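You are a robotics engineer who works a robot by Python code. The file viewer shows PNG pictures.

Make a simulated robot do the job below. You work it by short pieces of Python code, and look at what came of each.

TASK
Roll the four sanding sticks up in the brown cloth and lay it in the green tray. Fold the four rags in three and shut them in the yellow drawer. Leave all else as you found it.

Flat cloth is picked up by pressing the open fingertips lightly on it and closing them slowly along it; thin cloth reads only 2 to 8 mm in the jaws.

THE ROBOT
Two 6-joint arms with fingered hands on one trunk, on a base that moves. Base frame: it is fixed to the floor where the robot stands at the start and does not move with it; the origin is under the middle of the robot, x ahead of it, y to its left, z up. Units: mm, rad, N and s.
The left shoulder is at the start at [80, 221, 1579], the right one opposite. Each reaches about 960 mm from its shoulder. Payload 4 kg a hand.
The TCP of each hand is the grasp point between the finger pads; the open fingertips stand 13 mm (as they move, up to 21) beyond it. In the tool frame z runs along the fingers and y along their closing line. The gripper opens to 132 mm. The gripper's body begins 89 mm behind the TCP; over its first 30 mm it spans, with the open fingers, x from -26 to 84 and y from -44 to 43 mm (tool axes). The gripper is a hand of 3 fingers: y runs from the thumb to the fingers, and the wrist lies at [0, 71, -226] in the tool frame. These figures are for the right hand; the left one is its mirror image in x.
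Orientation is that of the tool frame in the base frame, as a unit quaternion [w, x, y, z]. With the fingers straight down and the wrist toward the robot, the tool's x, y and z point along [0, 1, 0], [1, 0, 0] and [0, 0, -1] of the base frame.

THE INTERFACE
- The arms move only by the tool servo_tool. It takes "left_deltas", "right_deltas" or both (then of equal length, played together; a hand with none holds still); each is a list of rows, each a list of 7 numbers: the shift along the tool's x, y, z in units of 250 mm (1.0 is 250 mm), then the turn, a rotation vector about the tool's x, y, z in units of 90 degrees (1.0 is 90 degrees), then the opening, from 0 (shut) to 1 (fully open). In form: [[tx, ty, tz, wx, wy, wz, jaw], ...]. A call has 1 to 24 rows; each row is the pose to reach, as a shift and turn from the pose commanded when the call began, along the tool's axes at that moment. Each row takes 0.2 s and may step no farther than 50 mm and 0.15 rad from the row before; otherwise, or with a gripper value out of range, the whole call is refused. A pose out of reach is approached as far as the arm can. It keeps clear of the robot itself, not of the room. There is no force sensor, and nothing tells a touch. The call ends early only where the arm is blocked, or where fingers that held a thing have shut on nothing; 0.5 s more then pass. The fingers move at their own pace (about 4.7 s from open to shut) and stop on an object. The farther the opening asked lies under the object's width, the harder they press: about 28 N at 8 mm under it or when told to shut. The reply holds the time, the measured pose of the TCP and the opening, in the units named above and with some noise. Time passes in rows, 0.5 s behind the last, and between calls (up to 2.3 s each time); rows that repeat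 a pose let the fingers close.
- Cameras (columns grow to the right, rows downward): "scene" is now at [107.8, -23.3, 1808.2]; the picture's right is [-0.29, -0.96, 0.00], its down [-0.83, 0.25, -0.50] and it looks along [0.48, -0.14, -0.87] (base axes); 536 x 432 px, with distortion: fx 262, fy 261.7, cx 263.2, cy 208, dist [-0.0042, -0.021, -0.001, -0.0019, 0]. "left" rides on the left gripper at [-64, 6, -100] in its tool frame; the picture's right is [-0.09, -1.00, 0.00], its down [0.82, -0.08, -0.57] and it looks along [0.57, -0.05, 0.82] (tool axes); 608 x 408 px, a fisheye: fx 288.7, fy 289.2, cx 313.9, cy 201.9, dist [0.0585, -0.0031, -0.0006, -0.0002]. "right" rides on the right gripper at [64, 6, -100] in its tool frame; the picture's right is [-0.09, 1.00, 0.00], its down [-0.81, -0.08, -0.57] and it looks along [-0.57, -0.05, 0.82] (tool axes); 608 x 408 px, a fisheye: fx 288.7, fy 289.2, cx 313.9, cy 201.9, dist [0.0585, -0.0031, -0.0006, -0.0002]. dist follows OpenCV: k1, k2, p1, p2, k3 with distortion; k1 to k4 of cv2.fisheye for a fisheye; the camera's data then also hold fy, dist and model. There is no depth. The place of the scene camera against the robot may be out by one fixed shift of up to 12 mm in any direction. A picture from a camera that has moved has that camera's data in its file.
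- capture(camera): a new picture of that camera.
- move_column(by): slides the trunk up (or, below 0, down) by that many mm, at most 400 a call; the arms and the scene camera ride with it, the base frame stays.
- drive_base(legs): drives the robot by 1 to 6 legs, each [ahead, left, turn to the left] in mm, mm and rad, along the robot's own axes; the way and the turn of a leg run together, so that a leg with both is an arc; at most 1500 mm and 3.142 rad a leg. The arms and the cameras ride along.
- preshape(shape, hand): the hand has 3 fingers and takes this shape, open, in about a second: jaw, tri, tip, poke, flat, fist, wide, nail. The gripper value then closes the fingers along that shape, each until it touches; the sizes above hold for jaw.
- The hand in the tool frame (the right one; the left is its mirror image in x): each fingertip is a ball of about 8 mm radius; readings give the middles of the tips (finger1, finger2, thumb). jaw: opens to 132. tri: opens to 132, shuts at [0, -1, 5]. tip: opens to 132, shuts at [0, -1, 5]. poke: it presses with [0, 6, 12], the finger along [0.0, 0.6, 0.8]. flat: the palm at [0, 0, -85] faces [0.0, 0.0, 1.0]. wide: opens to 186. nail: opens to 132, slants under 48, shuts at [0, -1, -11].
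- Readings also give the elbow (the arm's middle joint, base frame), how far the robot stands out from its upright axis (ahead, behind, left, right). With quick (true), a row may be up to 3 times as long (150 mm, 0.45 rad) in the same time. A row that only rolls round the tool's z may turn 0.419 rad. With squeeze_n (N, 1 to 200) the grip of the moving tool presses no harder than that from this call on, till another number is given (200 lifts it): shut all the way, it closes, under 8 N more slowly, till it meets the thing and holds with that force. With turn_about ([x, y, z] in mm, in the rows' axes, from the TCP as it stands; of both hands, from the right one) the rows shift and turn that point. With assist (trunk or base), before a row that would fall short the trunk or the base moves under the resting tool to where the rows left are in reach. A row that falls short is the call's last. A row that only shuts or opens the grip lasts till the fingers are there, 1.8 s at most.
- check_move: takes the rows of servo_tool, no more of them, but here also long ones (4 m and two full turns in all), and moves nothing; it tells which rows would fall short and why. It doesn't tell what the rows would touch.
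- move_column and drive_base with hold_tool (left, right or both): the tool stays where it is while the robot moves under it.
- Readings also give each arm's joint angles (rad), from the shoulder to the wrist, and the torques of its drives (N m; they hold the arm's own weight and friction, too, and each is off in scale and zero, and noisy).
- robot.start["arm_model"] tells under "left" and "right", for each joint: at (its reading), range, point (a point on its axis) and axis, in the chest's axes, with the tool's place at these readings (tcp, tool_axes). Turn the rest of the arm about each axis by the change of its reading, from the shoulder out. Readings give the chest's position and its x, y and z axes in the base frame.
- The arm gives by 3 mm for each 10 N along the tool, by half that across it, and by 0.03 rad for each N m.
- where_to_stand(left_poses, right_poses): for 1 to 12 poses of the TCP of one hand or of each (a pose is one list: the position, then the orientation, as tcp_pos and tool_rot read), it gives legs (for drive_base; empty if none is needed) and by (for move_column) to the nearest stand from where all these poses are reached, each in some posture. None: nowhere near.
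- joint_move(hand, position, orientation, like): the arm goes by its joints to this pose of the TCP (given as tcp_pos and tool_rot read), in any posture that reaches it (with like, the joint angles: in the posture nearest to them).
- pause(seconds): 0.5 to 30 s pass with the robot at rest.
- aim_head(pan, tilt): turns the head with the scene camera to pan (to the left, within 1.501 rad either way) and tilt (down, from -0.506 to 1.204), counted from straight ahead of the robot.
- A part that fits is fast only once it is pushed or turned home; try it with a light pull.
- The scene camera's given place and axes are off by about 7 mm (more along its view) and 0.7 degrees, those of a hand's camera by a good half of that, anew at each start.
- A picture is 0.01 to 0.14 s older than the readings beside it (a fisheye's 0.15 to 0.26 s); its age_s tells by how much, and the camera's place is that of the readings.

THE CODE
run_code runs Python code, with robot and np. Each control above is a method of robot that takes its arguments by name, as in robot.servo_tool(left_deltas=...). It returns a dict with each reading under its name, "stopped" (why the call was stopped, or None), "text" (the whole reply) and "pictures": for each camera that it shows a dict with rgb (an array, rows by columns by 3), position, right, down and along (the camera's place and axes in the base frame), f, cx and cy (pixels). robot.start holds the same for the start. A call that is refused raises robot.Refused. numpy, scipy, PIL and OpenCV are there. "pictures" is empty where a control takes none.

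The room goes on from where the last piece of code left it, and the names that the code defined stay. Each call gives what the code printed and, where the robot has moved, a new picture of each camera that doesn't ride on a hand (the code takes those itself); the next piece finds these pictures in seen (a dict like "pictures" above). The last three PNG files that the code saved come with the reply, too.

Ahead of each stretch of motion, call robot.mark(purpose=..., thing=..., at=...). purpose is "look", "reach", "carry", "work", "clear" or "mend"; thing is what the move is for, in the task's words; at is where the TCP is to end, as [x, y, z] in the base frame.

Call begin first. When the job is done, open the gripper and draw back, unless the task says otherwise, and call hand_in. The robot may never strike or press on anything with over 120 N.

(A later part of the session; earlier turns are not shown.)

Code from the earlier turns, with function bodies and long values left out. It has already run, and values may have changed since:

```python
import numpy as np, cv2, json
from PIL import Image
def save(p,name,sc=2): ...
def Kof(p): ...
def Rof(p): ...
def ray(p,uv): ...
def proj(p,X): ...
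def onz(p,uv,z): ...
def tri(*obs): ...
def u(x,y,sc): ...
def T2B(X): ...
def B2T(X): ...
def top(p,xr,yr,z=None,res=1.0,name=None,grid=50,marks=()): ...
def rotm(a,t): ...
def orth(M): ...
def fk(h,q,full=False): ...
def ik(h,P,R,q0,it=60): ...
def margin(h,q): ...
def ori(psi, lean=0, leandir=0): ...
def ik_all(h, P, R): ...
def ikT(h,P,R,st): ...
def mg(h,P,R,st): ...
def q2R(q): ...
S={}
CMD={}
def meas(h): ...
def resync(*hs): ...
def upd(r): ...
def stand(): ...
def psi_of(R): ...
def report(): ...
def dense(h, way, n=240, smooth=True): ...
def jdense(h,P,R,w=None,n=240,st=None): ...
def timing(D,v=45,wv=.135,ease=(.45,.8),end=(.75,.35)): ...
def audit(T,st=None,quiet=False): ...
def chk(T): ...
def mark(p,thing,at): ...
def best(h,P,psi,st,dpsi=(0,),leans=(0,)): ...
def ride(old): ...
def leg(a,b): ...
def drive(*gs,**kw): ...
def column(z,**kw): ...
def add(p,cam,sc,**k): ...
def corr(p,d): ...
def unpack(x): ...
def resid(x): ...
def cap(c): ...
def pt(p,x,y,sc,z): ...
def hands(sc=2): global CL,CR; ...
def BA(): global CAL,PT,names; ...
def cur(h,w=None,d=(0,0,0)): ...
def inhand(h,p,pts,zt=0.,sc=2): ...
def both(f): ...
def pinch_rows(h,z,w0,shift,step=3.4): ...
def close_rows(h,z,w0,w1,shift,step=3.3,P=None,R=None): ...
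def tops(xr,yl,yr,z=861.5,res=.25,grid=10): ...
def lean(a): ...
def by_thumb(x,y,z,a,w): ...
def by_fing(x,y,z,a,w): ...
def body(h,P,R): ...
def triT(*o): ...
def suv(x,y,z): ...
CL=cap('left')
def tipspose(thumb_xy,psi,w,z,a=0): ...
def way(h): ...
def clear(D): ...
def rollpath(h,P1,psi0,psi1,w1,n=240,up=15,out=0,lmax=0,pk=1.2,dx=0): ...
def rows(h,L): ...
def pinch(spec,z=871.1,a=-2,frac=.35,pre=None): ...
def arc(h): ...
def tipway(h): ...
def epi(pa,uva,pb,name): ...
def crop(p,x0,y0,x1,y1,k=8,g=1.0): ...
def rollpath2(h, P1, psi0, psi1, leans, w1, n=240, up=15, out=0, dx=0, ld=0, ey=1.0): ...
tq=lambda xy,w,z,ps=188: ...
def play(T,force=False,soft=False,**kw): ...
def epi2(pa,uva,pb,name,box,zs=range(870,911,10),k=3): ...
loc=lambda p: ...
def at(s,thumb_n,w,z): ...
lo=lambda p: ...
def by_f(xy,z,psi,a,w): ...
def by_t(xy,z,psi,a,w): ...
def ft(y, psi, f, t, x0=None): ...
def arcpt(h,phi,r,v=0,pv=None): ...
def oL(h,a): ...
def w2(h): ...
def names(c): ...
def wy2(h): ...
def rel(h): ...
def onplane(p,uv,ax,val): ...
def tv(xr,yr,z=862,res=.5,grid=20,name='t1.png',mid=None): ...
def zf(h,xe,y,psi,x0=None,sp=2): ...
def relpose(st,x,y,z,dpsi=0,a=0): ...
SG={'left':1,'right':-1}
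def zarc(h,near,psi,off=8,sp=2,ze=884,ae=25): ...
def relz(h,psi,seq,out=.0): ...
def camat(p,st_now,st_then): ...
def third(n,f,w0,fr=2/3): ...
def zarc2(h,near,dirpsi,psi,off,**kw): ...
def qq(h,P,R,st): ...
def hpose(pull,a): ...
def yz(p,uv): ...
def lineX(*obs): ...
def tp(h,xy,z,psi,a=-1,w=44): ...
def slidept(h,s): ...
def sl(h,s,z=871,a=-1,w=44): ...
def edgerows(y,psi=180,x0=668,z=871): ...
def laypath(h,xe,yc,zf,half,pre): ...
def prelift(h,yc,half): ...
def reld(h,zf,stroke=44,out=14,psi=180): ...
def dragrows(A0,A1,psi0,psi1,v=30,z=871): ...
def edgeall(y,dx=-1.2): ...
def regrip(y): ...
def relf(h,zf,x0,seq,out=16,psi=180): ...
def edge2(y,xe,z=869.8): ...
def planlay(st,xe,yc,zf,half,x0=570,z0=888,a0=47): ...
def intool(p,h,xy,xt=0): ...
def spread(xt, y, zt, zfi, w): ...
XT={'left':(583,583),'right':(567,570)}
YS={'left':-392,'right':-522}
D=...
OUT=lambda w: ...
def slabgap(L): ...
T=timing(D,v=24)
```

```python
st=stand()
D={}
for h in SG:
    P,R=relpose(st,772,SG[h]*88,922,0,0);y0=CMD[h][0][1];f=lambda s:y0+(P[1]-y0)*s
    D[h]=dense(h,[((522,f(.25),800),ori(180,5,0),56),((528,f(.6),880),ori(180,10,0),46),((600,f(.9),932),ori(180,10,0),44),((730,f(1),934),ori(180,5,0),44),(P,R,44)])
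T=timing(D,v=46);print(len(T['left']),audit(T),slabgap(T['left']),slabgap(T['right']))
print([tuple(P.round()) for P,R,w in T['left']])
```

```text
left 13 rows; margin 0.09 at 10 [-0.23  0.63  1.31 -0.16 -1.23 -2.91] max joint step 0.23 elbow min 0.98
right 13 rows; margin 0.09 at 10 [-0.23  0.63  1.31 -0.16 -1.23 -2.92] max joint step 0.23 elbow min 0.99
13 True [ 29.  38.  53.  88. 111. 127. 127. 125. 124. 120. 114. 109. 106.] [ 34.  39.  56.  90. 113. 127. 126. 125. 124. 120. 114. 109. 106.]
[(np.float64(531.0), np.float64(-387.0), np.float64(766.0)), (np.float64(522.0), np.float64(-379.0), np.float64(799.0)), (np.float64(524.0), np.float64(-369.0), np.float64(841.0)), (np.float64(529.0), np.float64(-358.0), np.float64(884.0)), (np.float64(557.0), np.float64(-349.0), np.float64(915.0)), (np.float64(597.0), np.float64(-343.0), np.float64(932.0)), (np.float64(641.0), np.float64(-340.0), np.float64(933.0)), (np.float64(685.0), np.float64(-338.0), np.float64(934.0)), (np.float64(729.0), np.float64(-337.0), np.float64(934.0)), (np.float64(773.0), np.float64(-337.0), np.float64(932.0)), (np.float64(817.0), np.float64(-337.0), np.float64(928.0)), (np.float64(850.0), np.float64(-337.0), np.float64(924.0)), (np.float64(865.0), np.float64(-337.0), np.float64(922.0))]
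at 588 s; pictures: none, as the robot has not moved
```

```python
for h in SG:
    P,R=relpose(st,772,SG[h]*88,922,0,2);y0=CMD[h][0][1];f=lambda s:y0+(P[1]-y0)*s
    D[h]=dense(h,[((522,f(.25),800),ori(180,5,0),56),((528,f(.6),880),ori(180,12,0),46),((600,f(.9),932),ori(180,14,0),44),((730,f(1),934),ori(180,9,0),44),(P,R,44)])
T=timing(D,v=46);print(audit(T))
mark('clear','white rag',(864,-425,922))
play(T,soft=True)
mark('reach','grey rag',(1000,-168,922))
drive((228,-168,0,1342));hands();tv((940,1140),(-340,0),z=865,res=.5)
```

```text
left 13 rows; margin 0.09 at 11 [-0.22  0.71  1.14 -0.16 -1.13 -2.91] max joint step 0.23 elbow min 1.03
right 13 rows; margin 0.09 at 11 [-0.22  0.71  1.14 -0.16 -1.13 -2.91] max joint step 0.23 elbow min 1.03
True
left: P [996.4 -79.5 921.6] psi 180 z [ 0.04 -0.   -1.  ] w 43.7 | err [0. 0. 0.] rot [0. 0. 0.] q [-0.21  0.76  1.08 -0.16 -1.11 -2.91] tq [ 0.31 22.18  7.51 -0.07  0.66  0.01]
right: P [ 995.8 -254.5  922.1] psi 180 z [ 0.04  0.   -1.  ] w 42.4 | err [0. 0. 0.] rot [0. 0. 0.] q [-0.21  0.76  1.08 -0.16 -1.11 -2.91] tq [ 0.09 24.35  9.84 -0.11  0.51 -0.04]
t 594.7 stand [ 227.18 -165.8    -0.   1341.9 ] stopped None
at 595 s; pictures: scene, l.png, r.png, t1.png
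```

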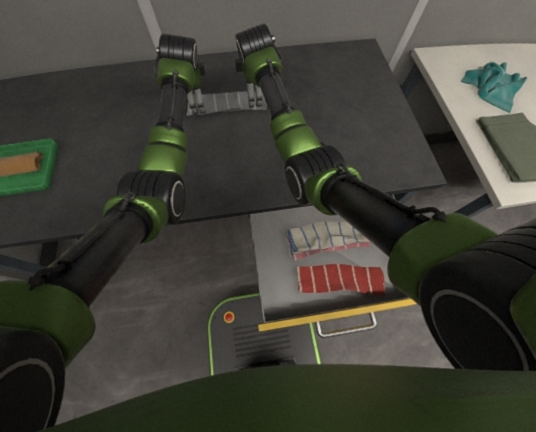

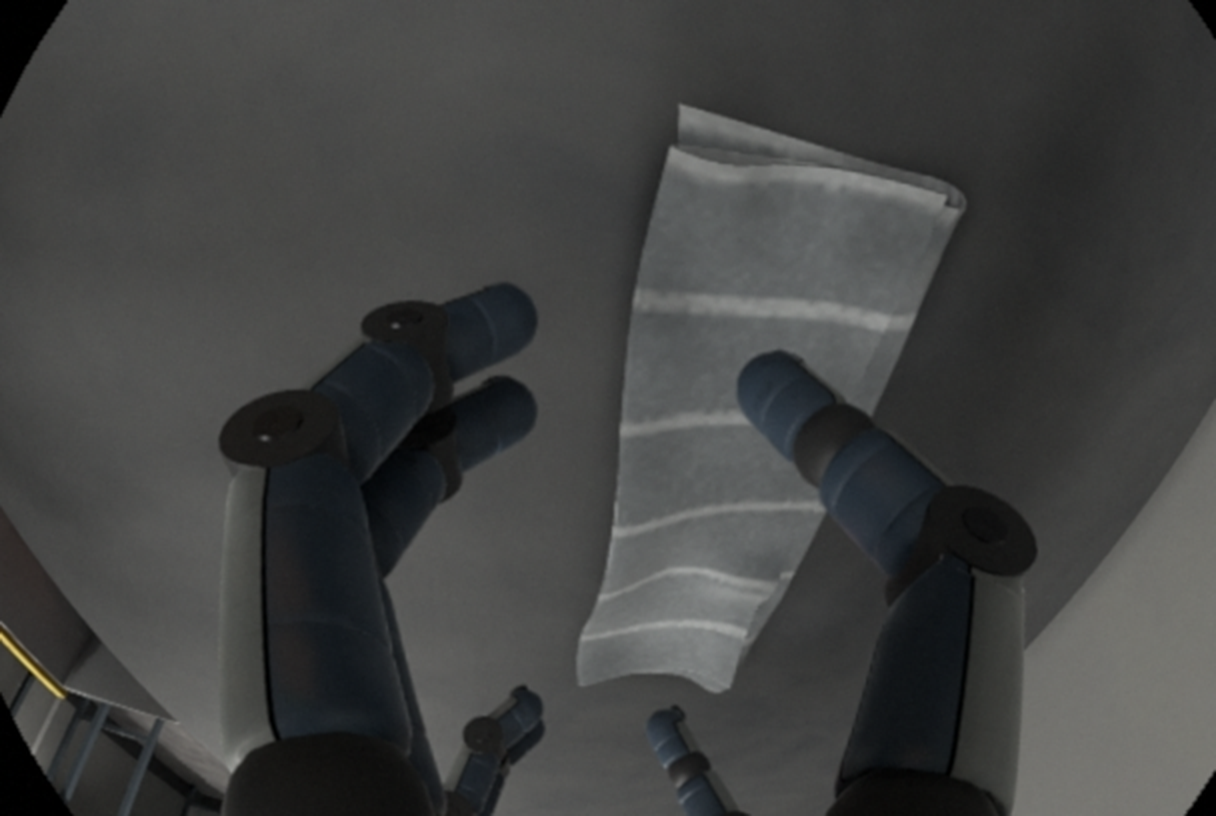

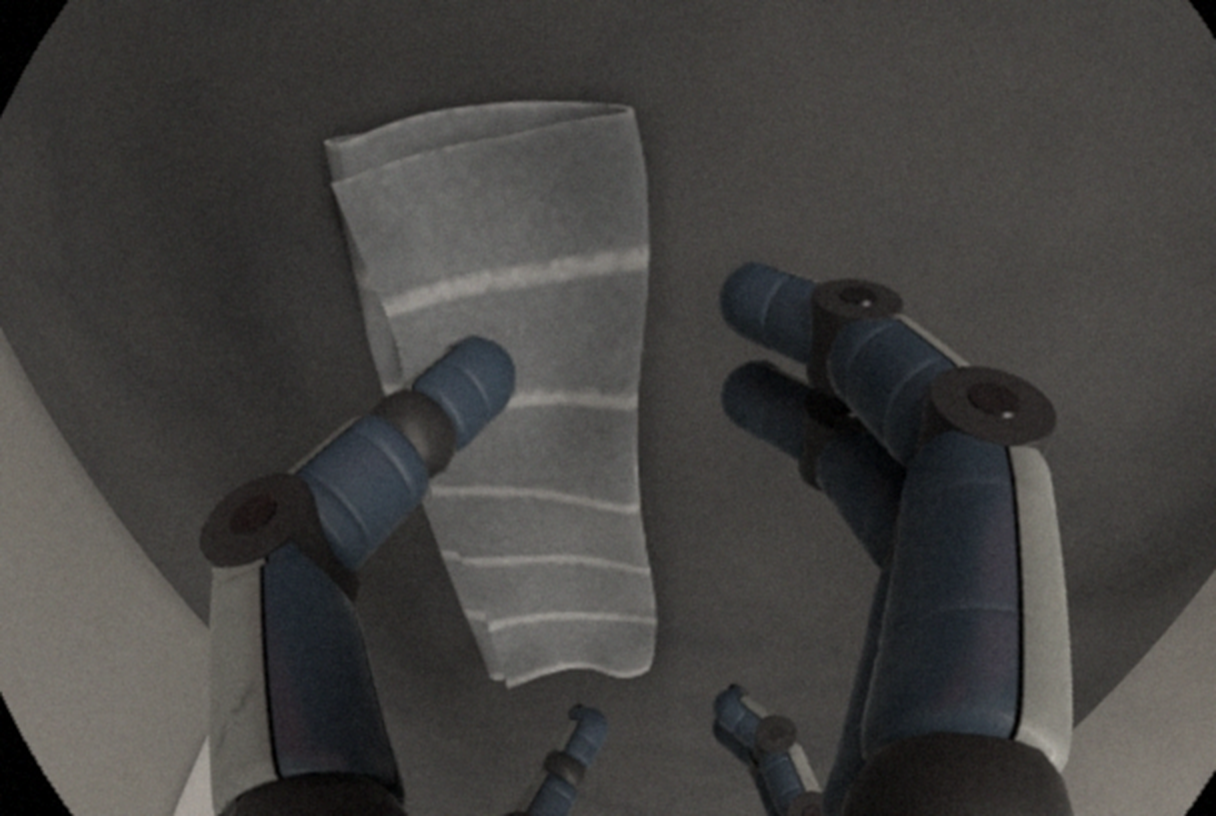

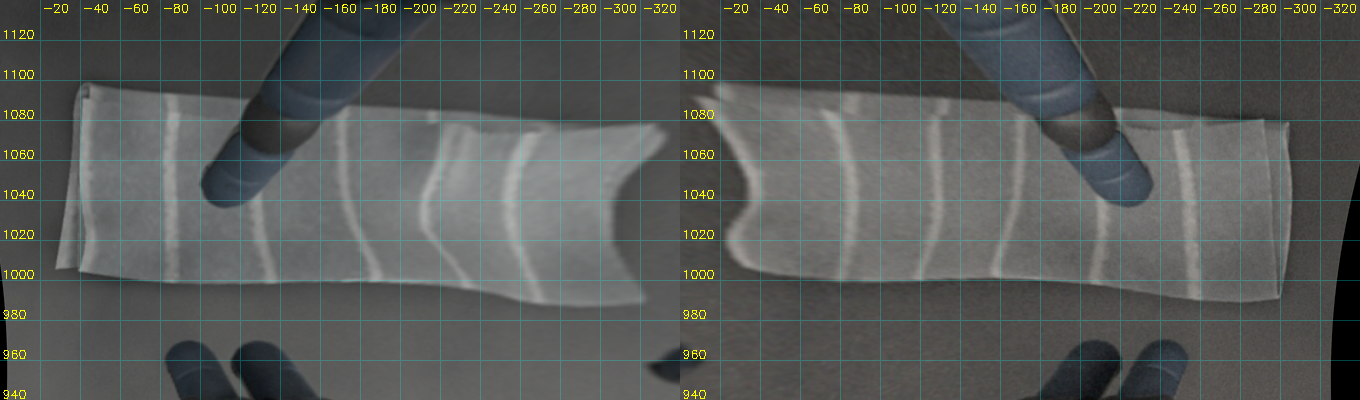

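```python
A0={'left':(1037.5,-80),'right':(1027,-256)};A1={'left':(680,-79),'right':(680,-255)}
T=dragrows(A0,A1,{'left':177,'right':177},180,z=869.8);print(audit(T))
for sx in(227,180,150,113):
    st=(sx,-166,0,1342)
    print(sx,[round(min(mg(h,P,R,st) for P,R,w in edge2(A1[h][1],629.3)),2) for h in SG],[round(mg(h,np.array([572,A1[h][1],888]),ori(180,47,0),st),2) for h in SG],[round(mg(h,np.array([550,A1[h][1],888]),ori(180,47,0),st),2) for h in SG])
```

```text
left 19 rows; margin 0.03 at 0 [-0.2   0.84  0.86 -0.11 -1.04 -2.97] max joint step 0.15 elbow min 0.77
right 19 rows; margin 0.15 at 9 [-0.26  0.45  1.46 -0.19 -1.26 -2.86] max joint step 0.14 elbow min 0.85
True
227 [np.float64(0.28), np.float64(0.27)] [np.float64(0.32), np.float64(0.32)] [np.float64(0.31), np.float64(0.31)]
180 [np.float64(0.22), np.float64(0.21)] [np.float64(0.35), np.float64(0.35)] [np.float64(0.34), np.float64(0.33)]
150 [np.float64(0.2), np.float64(0.19)] [np.float64(0.38), np.float64(0.38)] [np.float64(0.36), np.float64(0.36)]
113 [np.float64(0.17), np.float64(0.16)] [np.float64(0.43), np.float64(0.43)] [np.float64(0.4), np.float64(0.4)]
at 595 s; pictures: none, as the robot has not moved
```

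```python
mark('carry','grey rag',(650,-167,873))
play(T,soft=True);report();hands();tv((600,780),(-340,0),z=865,res=.5)
```

```text
left: P [650.8 -78.8 876.4] psi 180 z [-0.01  0.   -1.  ] w 44.5 | err [1.2 0.2 2.1] rot [ 1. -9. -2.] q [-0.45 -0.12  2.21 -0.28 -1.46 -2.76] tq [-0.21  3.33  4.73  0.23 -0.31  0.05]
right: P [ 650.4 -255.   876.5] psi 180 z [-0.01  0.   -1.  ] w 43.9 | err [0.8 0.  2.2] rot [ 2. -8. -3.] q [-0.44 -0.12  2.21 -0.28 -1.46 -2.76] tq [-0.17  4.01  6.51  0.13 -0.21 -0.06]
t 599.1 stand [ 223.5  -165.37   -0.   1342.  ] stopped None
at 599 s; pictures: scene, l.png, r.png, t1.png
```

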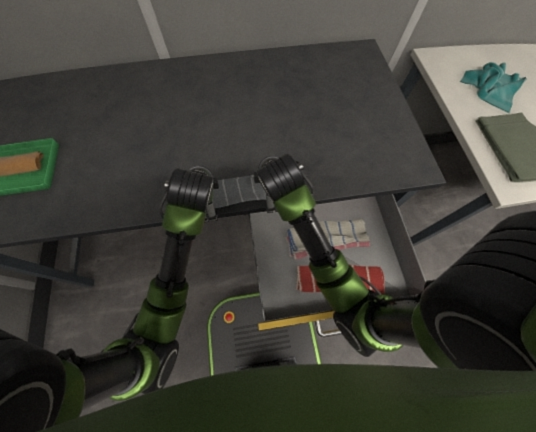

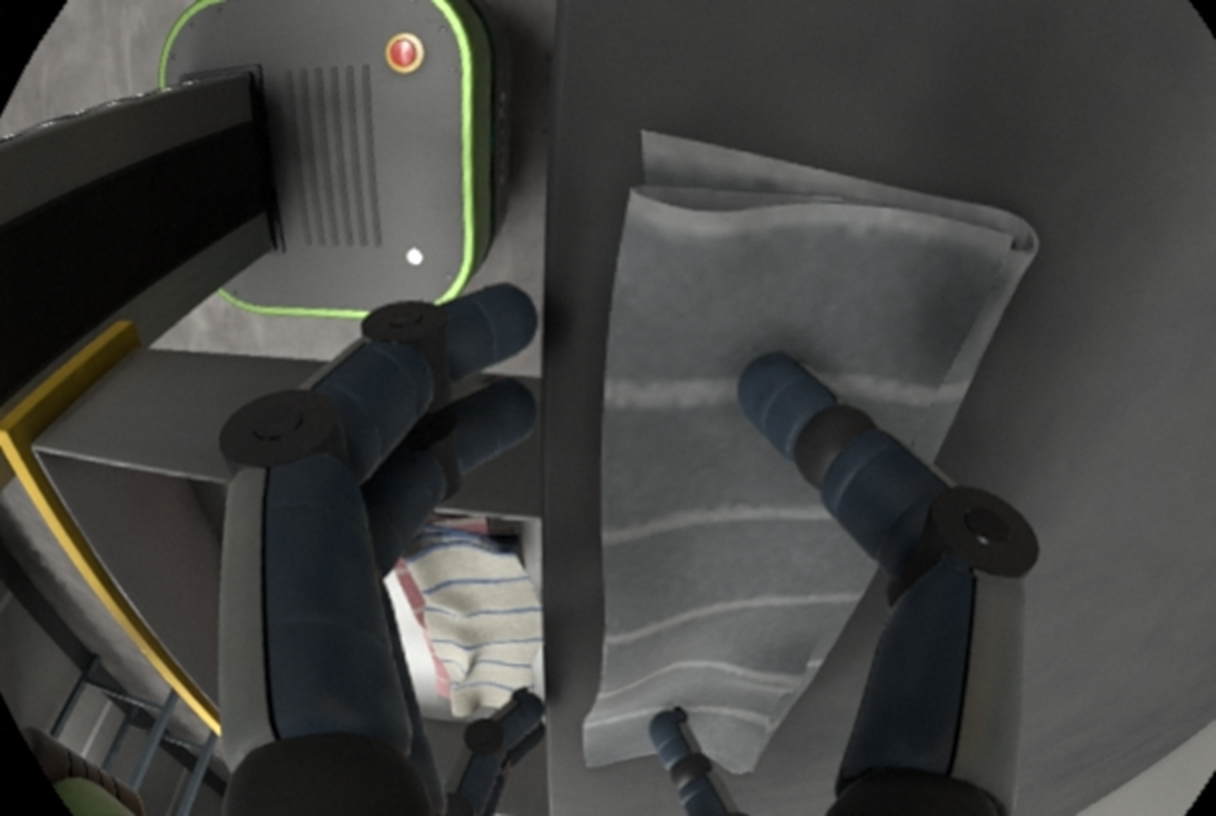

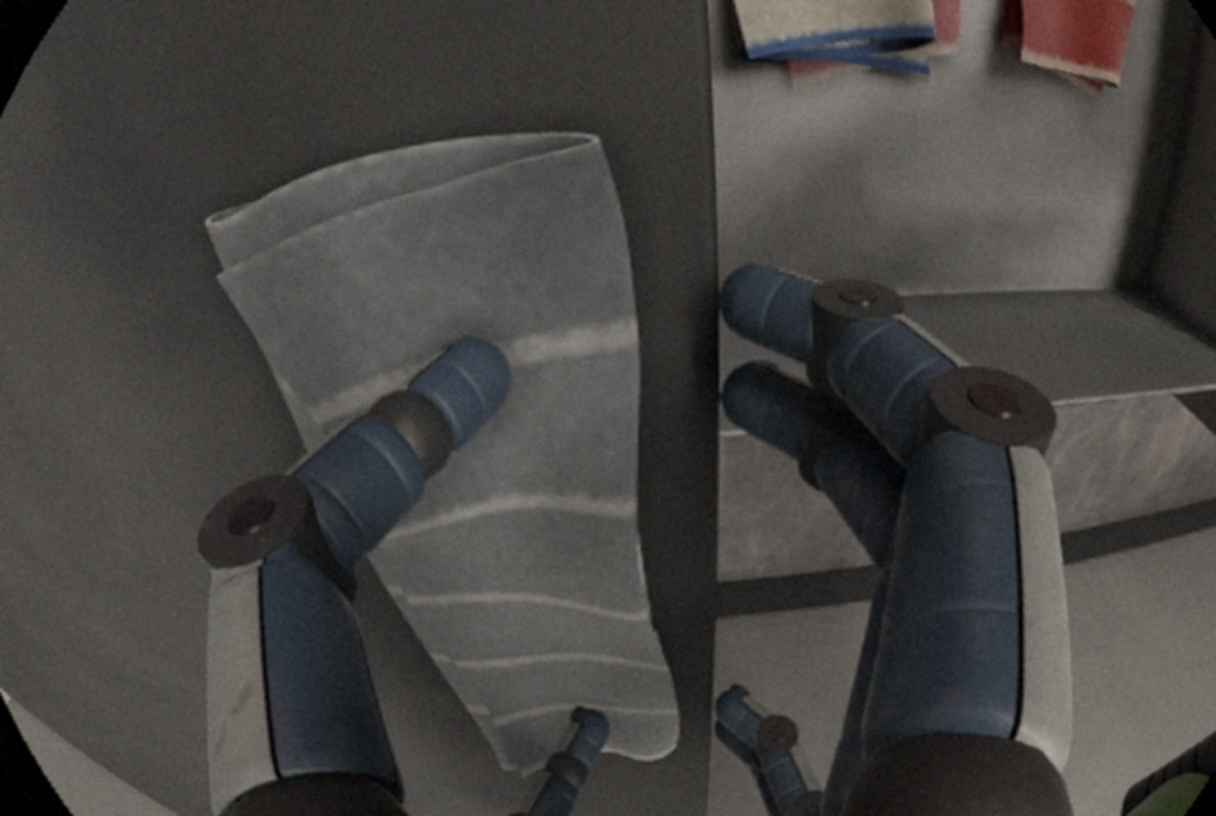

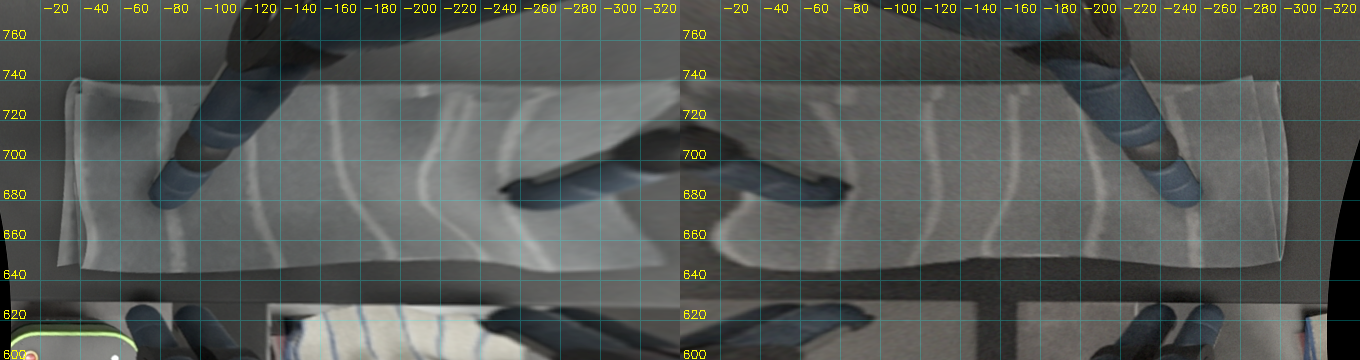

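```python
E={h:edge2(A1[h][1],629.3) for h in SG}
mark('reach','grey rag',(620,-167,873))
play({h:E[h][:9] for h in SG},soft=True);report();hands()
```

```text
left: P [632.6 -78.4 848.8] psi -180 z [ 0.79  0.   -0.61] w 43.7 | err [-0.7  0.6  0.6] rot [ 1. -2.  1.] q [-0.89 -0.55  2.02 -1.7  -0.91 -1.42] tq [-0.26 -2.41  6.3  -0.35 -0.13  0.03]
right: P [ 632.6 -255.1  848.9] psi 180 z [ 0.79  0.   -0.62] w 43.9 | err [-0.7 -0.1  0.7] rot [ 2.  2. -1.] q [-0.88 -0.56  2.03 -1.7  -0.89 -1.41] tq [-0.83 -1.75  8.83 -0.72 -0.05 -0.02]
t 601.5 stand [ 222.65 -165.51   -0.   1341.9 ] stopped None
at 601 s; pictures: scene, l.png, r.png
```

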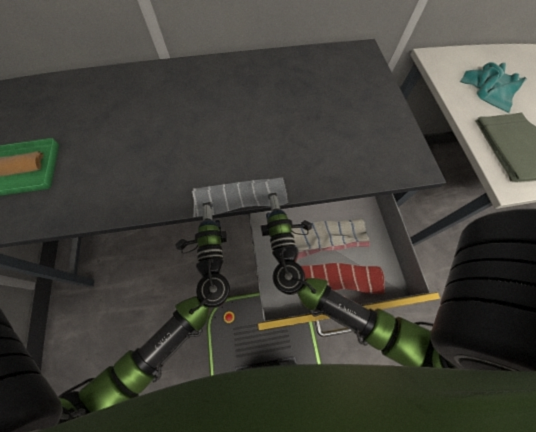

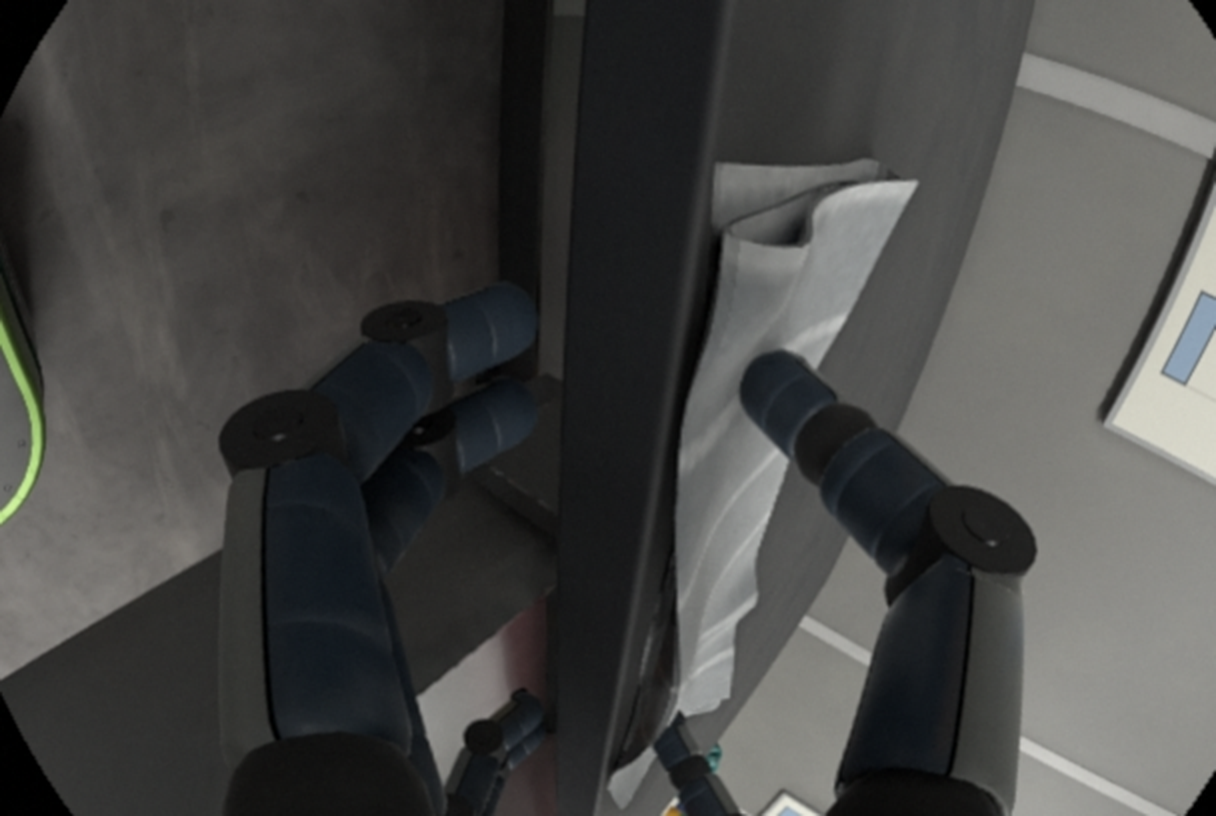

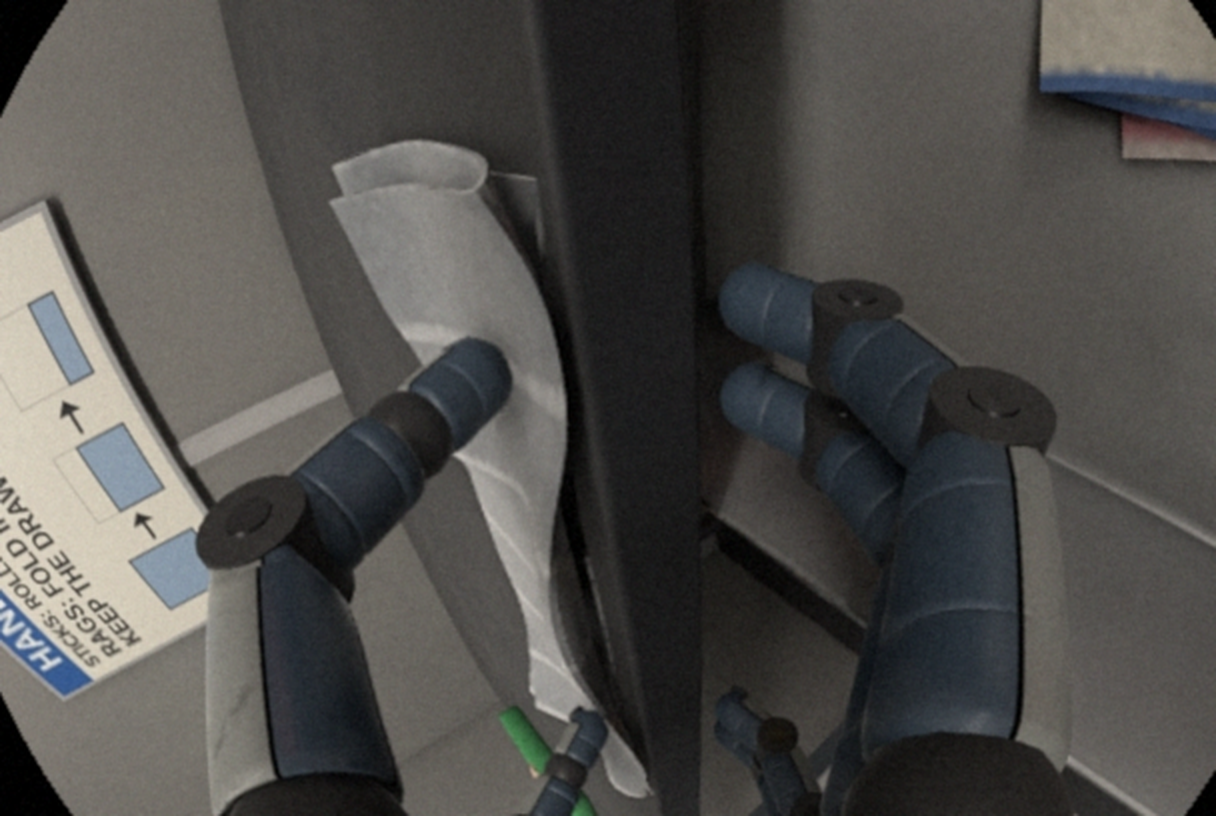

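```python
play({h:E[h][9:] for h in SG},soft=True,squeeze_n=25);report();hands()
```

```text
left: P [619.1 -78.5 872.8] psi -180 z [ 0.79  0.   -0.62] w 0.0 | err [-0.8  0.5  0.2] rot [1. 3. 5.] q [-0.95 -0.58  2.11 -1.64 -0.96 -1.5 ] tq [ 0.84 -0.64  7.68 -0.84 -0.09 -0.09]
right: P [ 619.  -254.7  873.3] psi 180 z [ 0.79  0.   -0.62] w 0.0 | err [-0.9  0.3  0.7] rot [ 2.  2. -1.] q [-0.94 -0.59  2.12 -1.64 -0.94 -1.49] tq [ 0.29 -1.34  9.24 -0.87  0.   -0.03]
t 604.7 stand [ 222.16 -165.41   -0.   1341.9 ] stopped None
at 606 s; pictures: scene, l.png, r.png
```

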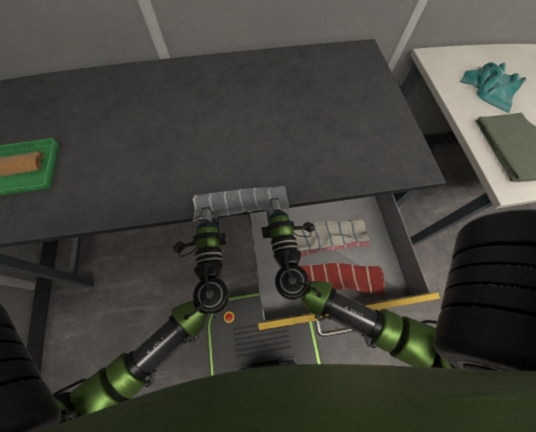

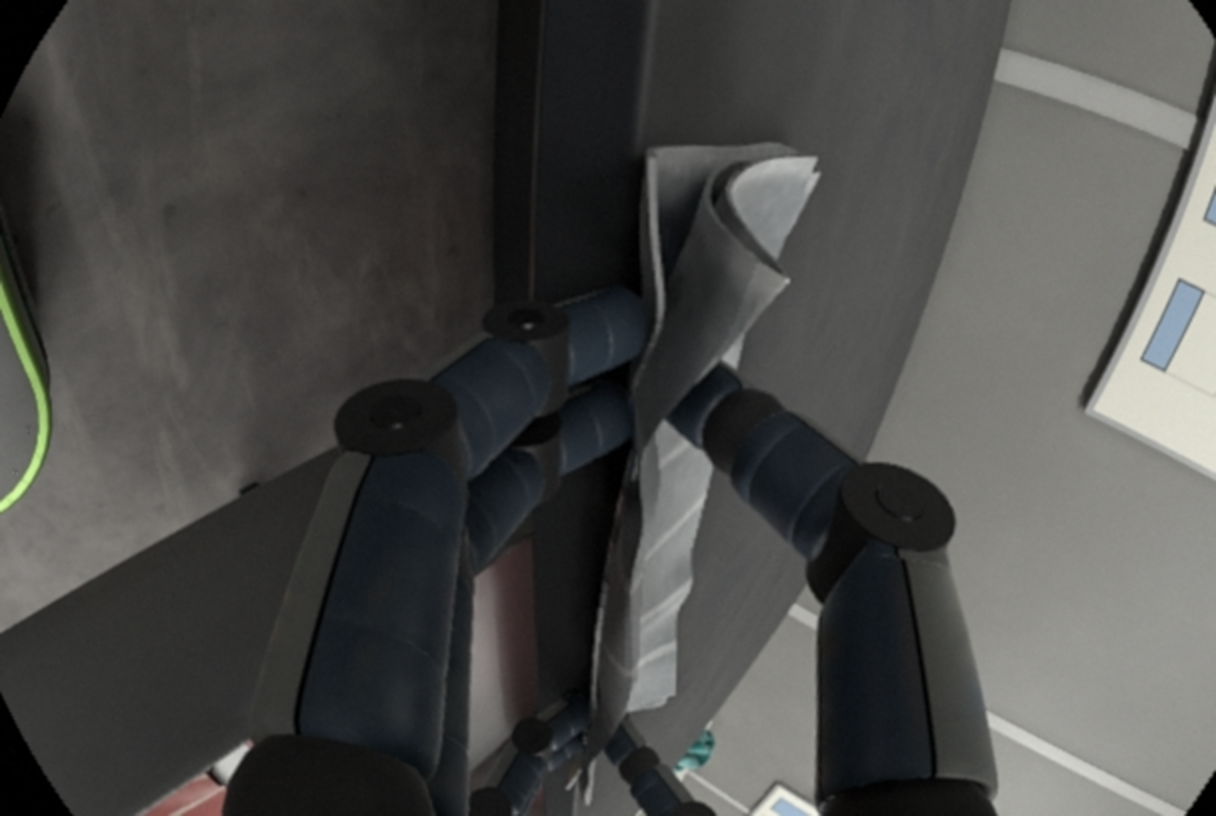

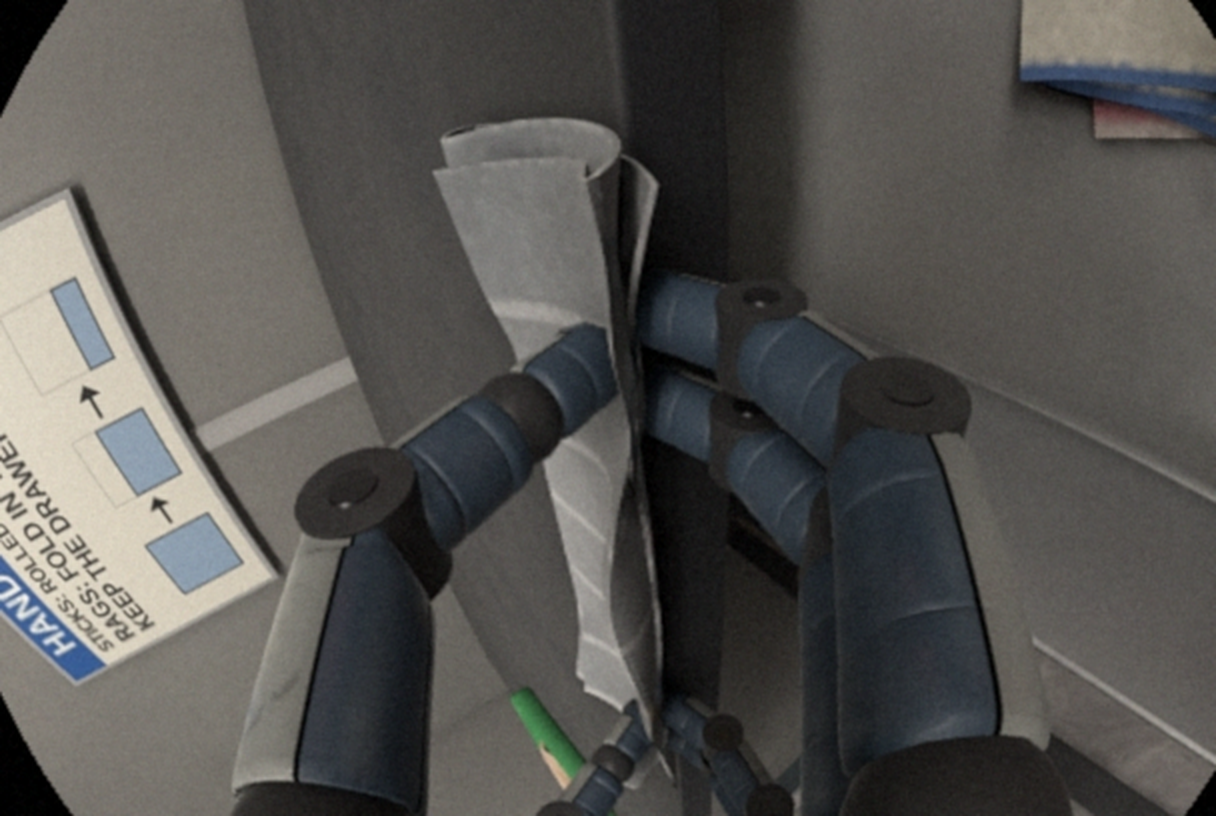

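```python
Image.fromarray(np.hstack([crop(CL,560,240,800,560,6,.6),crop(CR,500,220,740,540,6,.6)])).save('c1.png')
Image.fromarray(np.hstack([crop(CL,520,640,700,816,9,.6),crop(CR,570,640,750,816,9,.6)])).save('c2.png')
print(S['left_fingertips'],S['right_fingertips'])
```

```text
[[-11.9, 6.2, 6.7], [11.7, 6.5, 6.2], [-0.1, -9.7, 5.6]] [[12.2, 11.2, 5.5], [-11.8, 9.9, 7.2], [0.2, -6.5, 5.1]]
at 606 s; pictures: c1.png, c2.png
```

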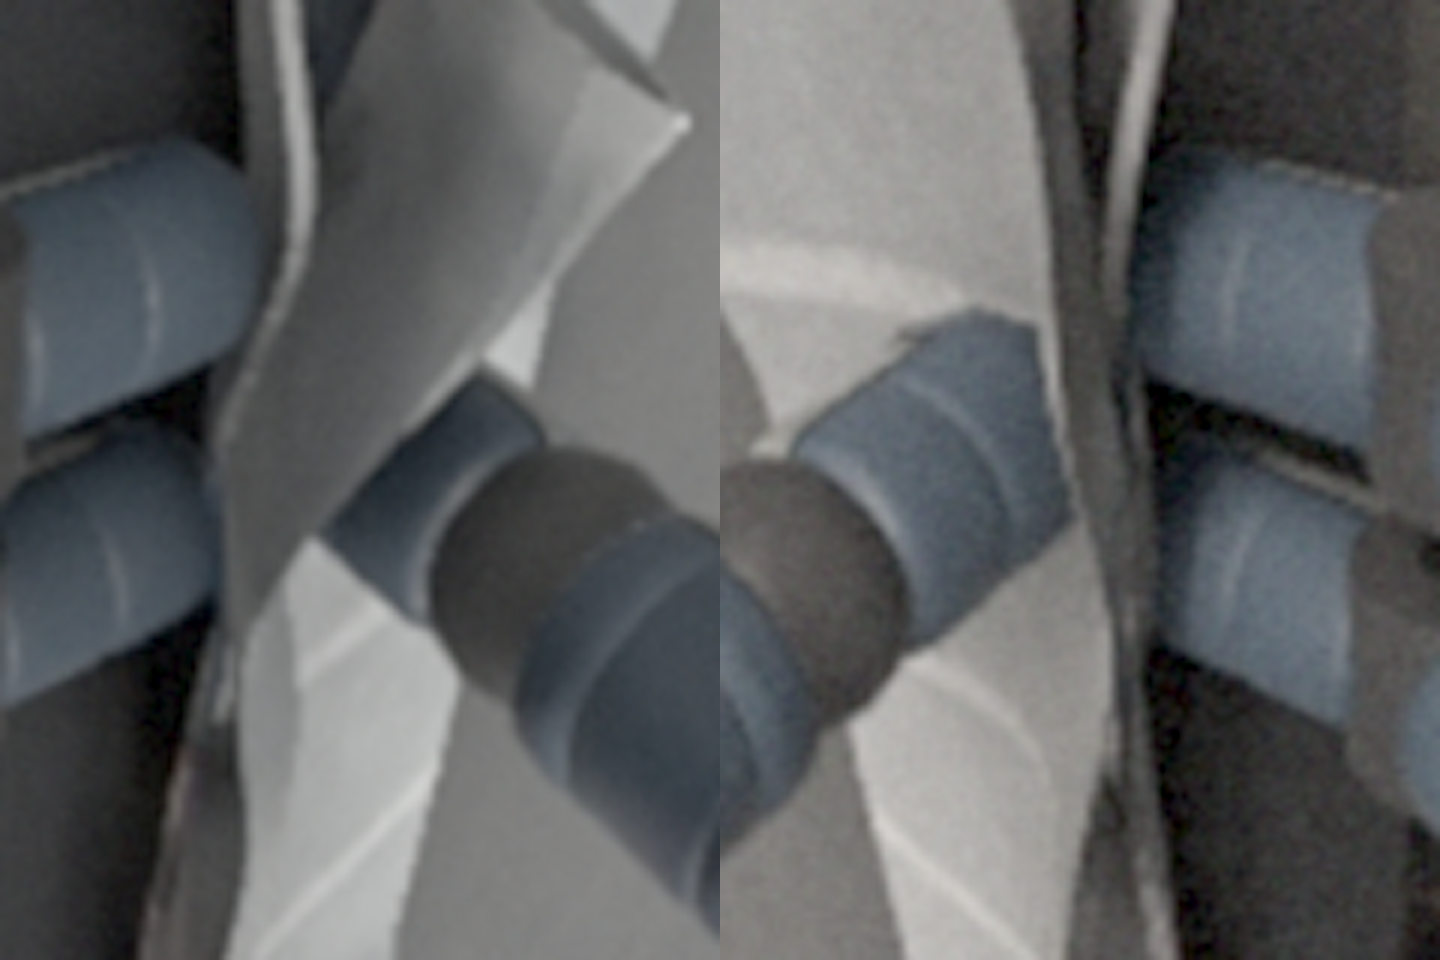

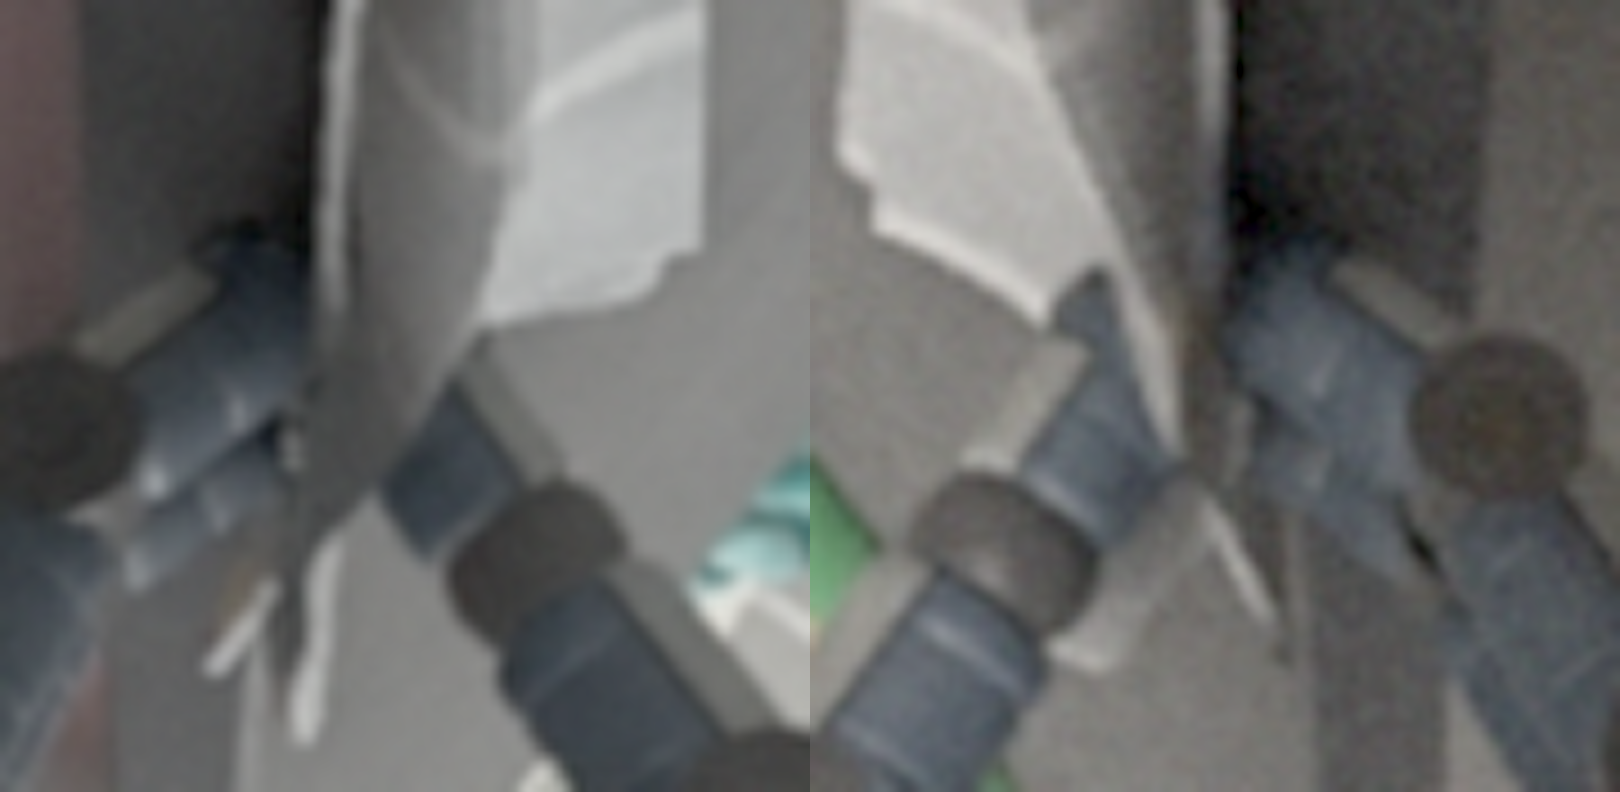

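```python
def toolof(h,X):
    P,R=meas(h);return (R.T@(X-P)).round(1)
for n,h,a,b in(('L bot corner','left',(652,152),(676,787)),('R bot corner','right',(566,790),(658,185)),('L near fold','left',(789,281),(634,788)),('R near fold','right',(588,804),(590,178))):
    X,e=triT((CL,u(*a,2)),(CR,u(*b,2)));print(n,X.round(),e,toolof(h,X))
# points of the bottom edge, on planes across the pack
for xy in((662,300),(655,335),(640,365),(632,395),(634,440)):
    print(xy,[intool(CL,'left',xy,xt)[1:] for xt in(-24,-12,0,12)])
for xy in((645,240),(633,295),(637,350),(640,400),(640,440)):
    print(xy,[intool(CR,'right',xy,xt)[1:] for xt in(24,12,0,-12)])
```

```text
L bot corner [612. -29. 876.] [0.3 0.3] [-49.6   2.4  -7.4]
R bot corner [ 601. -296.  873.] [1.1 1.1] [ 41.   11.2 -13.4]
L near fold [620. -46. 896.] [3. 3.] [-32.2 -19.2 -13.7]
R near fold [ 603. -299.  884.] [0.6 0.6] [ 44.2   1.2 -18.9]
(662, 300) [array([-1.7, -9.2]), array([-4.6, 17. ]), array([-7.4, 43.2]), array([-10.3,  69.4])]
(655, 335) [array([  0.1, -22.6]), array([-2.2, -0.1]), array([-4.5, 22.3]), array([-6.9, 44.8])]
(640, 365) [array([  2.7, -32. ]), array([  1.1, -12.2]), array([-0.5,  7.6]), array([-2.1, 27.4])]
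(632, 395) [array([  4. , -39.8]), array([  2.7, -22.1]), array([ 1.4, -4.5]), array([ 0.2, 13.1])]
(634, 440) [array([  3.8, -49.2]), array([  2.5, -34.2]), array([  1.2, -19.2]), array([-0.1, -4.3])]
(645, 240) [array([ 7.3, 11.2]), array([ 7.2, 46.1]), array([ 7.1, 81. ]), array([  7. , 115.9])]
(633, 295) [array([  4.7, -14.9]), array([ 3.8, 11.7]), array([ 2.9, 38.4]), array([ 2., 65.])]
(637, 350) [array([  5.2, -32.6]), array([  4.4, -11.6]), array([3.6, 9.5]), array([ 2.8, 30.5])]
(640, 400) [array([  5.4, -44.3]), array([  4.6, -26.9]), array([ 3.9, -9.6]), array([3.2, 7.8])]
(640, 440) [array([  5.2, -51.7]), array([  4.5, -36.6]), array([  3.7, -21.6]), array([ 3. , -6.6])]
at 606 s; pictures: none, as the robot has not moved
```

```python
yy={h:CMD[h][0][1] for h in SG}
T=timing({h:dense(h,[((611,yy[h],880),ori(180,52,0),0),((596,yy[h],887),ori(180,51,0),0),((556,yy[h],892),ori(180,47,0),0)]) for h in SG},v=16,ease=(.4,.7),end=(.7,.4))
print(len(T['left']),audit(T))
mark('carry','grey rag',(556,-167,892))
play(T,soft=True,squeeze_n=25);report();hands()
```

```text
left 7 rows; margin 0.31 at 6 [-1.26 -0.66  2.26 -1.51 -1.26 -1.62] max joint step 0.07 elbow min 2.12
right 7 rows; margin 0.30 at 6 [-1.24 -0.68  2.26 -1.51 -1.24 -1.61] max joint step 0.07 elbow min 2.13
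7 True
left: P [556.7 -78.2 891.7] psi 180 z [ 0.73  0.   -0.68] w 0.0 | err [ 0.7  0.8 -0.3] rot [ 3. -2.  2.] q [-1.28 -0.67  2.26 -1.51 -1.28 -1.61] tq [ 0.65 -3.38  6.92 -0.83 -0.33 -0.21]
right: P [ 555.5 -255.   892. ] psi 180 z [ 0.73  0.   -0.68] w 0.0 | err [-0.5 -0.  -0. ] rot [ 3. -2.  2.] q [-1.28 -0.68  2.27 -1.51 -1.27 -1.6 ] tq [ 1.55 -4.22  9.76 -1.23 -0.13 -0.32]
t 608.2 stand [ 222.67 -165.41   -0.   1341.9 ] stopped None
at 609 s; pictures: scene, l.png, r.png
```

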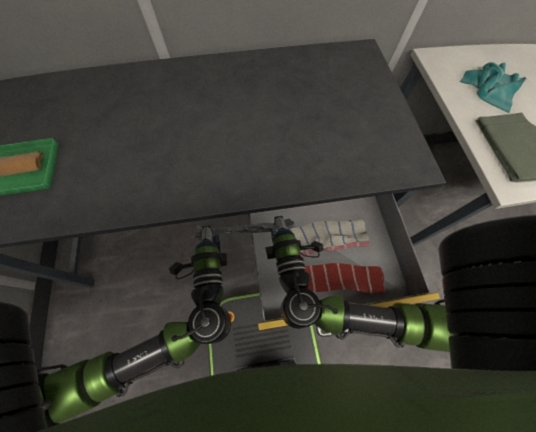

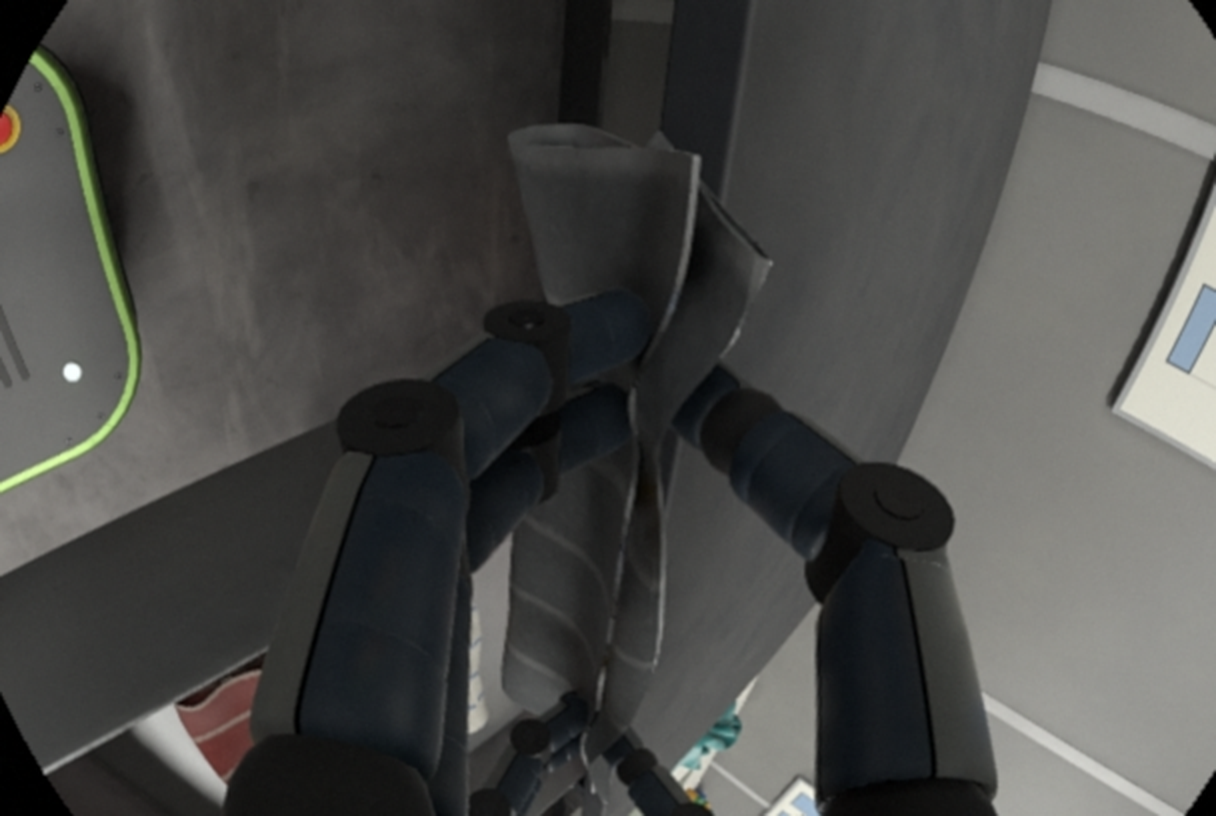

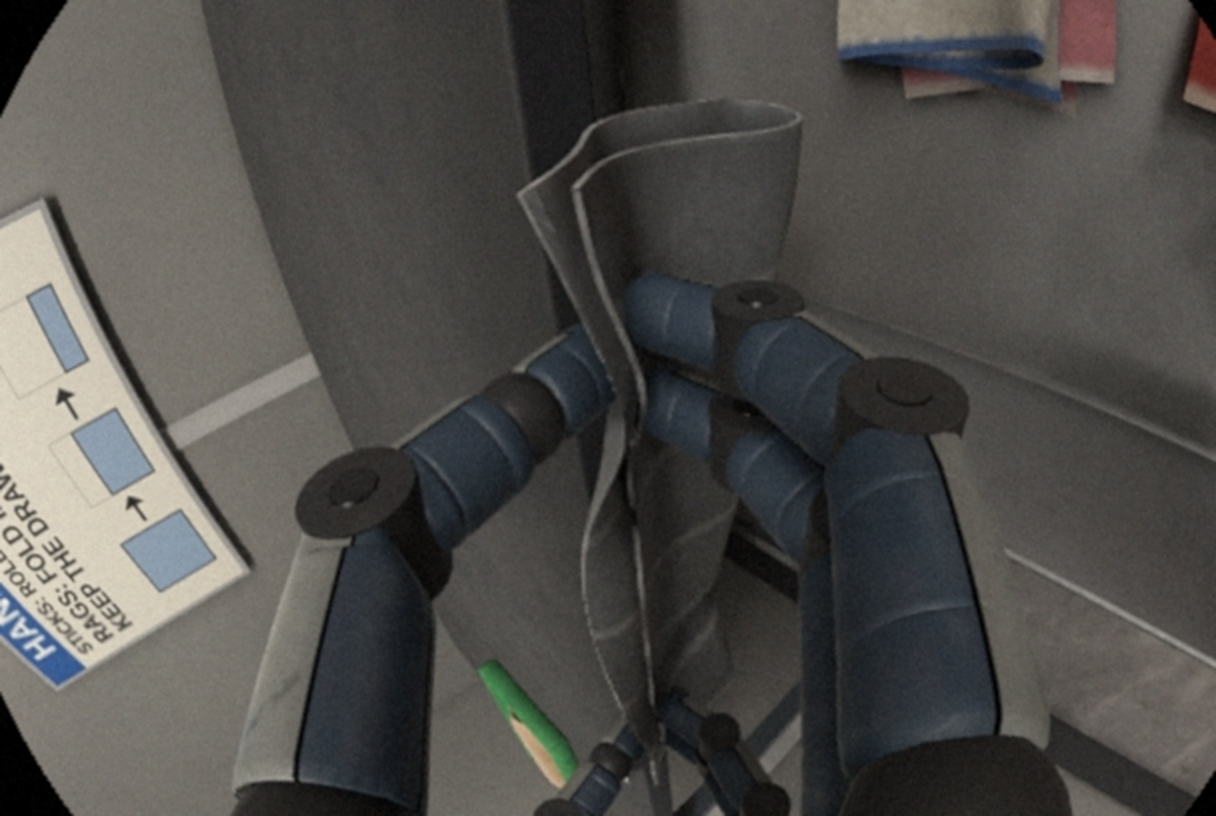

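```python
print('right end',triT((CL,u(505,690,2)),(CR,u(802,118,2))))
print('left end',triT((CL,u(510,138,2)),(CR,u(733,672,2))))
for sx in(60,90,115,140):
    st=(sx,-430,0,1342)
    print(sx,[round(mg('left',np.array([x,-342,z]),ori(180,a,0),st),2) for x,z,a in((556-222+sx,892,47),(490,800,48),(470,765,42),(440,748,28),(400,745,-10),(410,745,-22),(410,800,-12))])
```

```text
right end (array([ 552.43, -297.56,  830.69]), array([0.3, 0.3]))
left end (array([567.56, -37.51, 832.01]), array([0.4, 0.4]))
60 [np.float64(0.31), np.float64(0.67), np.float64(0.67), np.float64(0.63), np.float64(0.41), np.float64(0.29), np.float64(0.33)]
90 [np.float64(0.31), np.float64(0.62), np.float64(0.62), np.float64(0.6), np.float64(0.48), np.float64(0.33), np.float64(0.38)]
115 [np.float64(0.31), np.float64(0.58), np.float64(0.58), np.float64(0.57), np.float64(0.47), np.float64(0.37), np.float64(0.35)]
140 [np.float64(0.31), np.float64(0.55), np.float64(0.56), np.float64(0.54), np.float64(0.44), np.float64(0.42), np.float64(0.31)]
at 609 s; pictures: none, as the robot has not moved
```

```python
mark('carry','grey rag',(455,-434,892))
drive((122,-433,0,1342));hands();tv((320,640),(-640,-220),z=719,res=.6)
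```

```text
left: P [ 455.8 -345.3  892. ] psi 180 z [ 0.73  0.   -0.68] w 0.0 | err [0. 0. 0.] rot [0. 0. 0.] q [-1.28 -0.67  2.26 -1.51 -1.28 -1.61] tq [ 0.35 -4.42  7.49 -0.92 -0.27 -0.19]
right: P [ 455.1 -521.7  892.7] psi -180 z [ 0.73  0.   -0.68] w 0.0 | err [0. 0. 0.] rot [0. 0. 0.] q [-1.28 -0.68  2.27 -1.51 -1.27 -1.61] tq [ 0.26 -4.09  9.18 -1.33 -0.07 -0.16]
t 612.1 stand [ 121.98 -433.15   -0.   1341.9 ] stopped None
at 613 s; pictures: scene, l.png, r.png, t1.png
```

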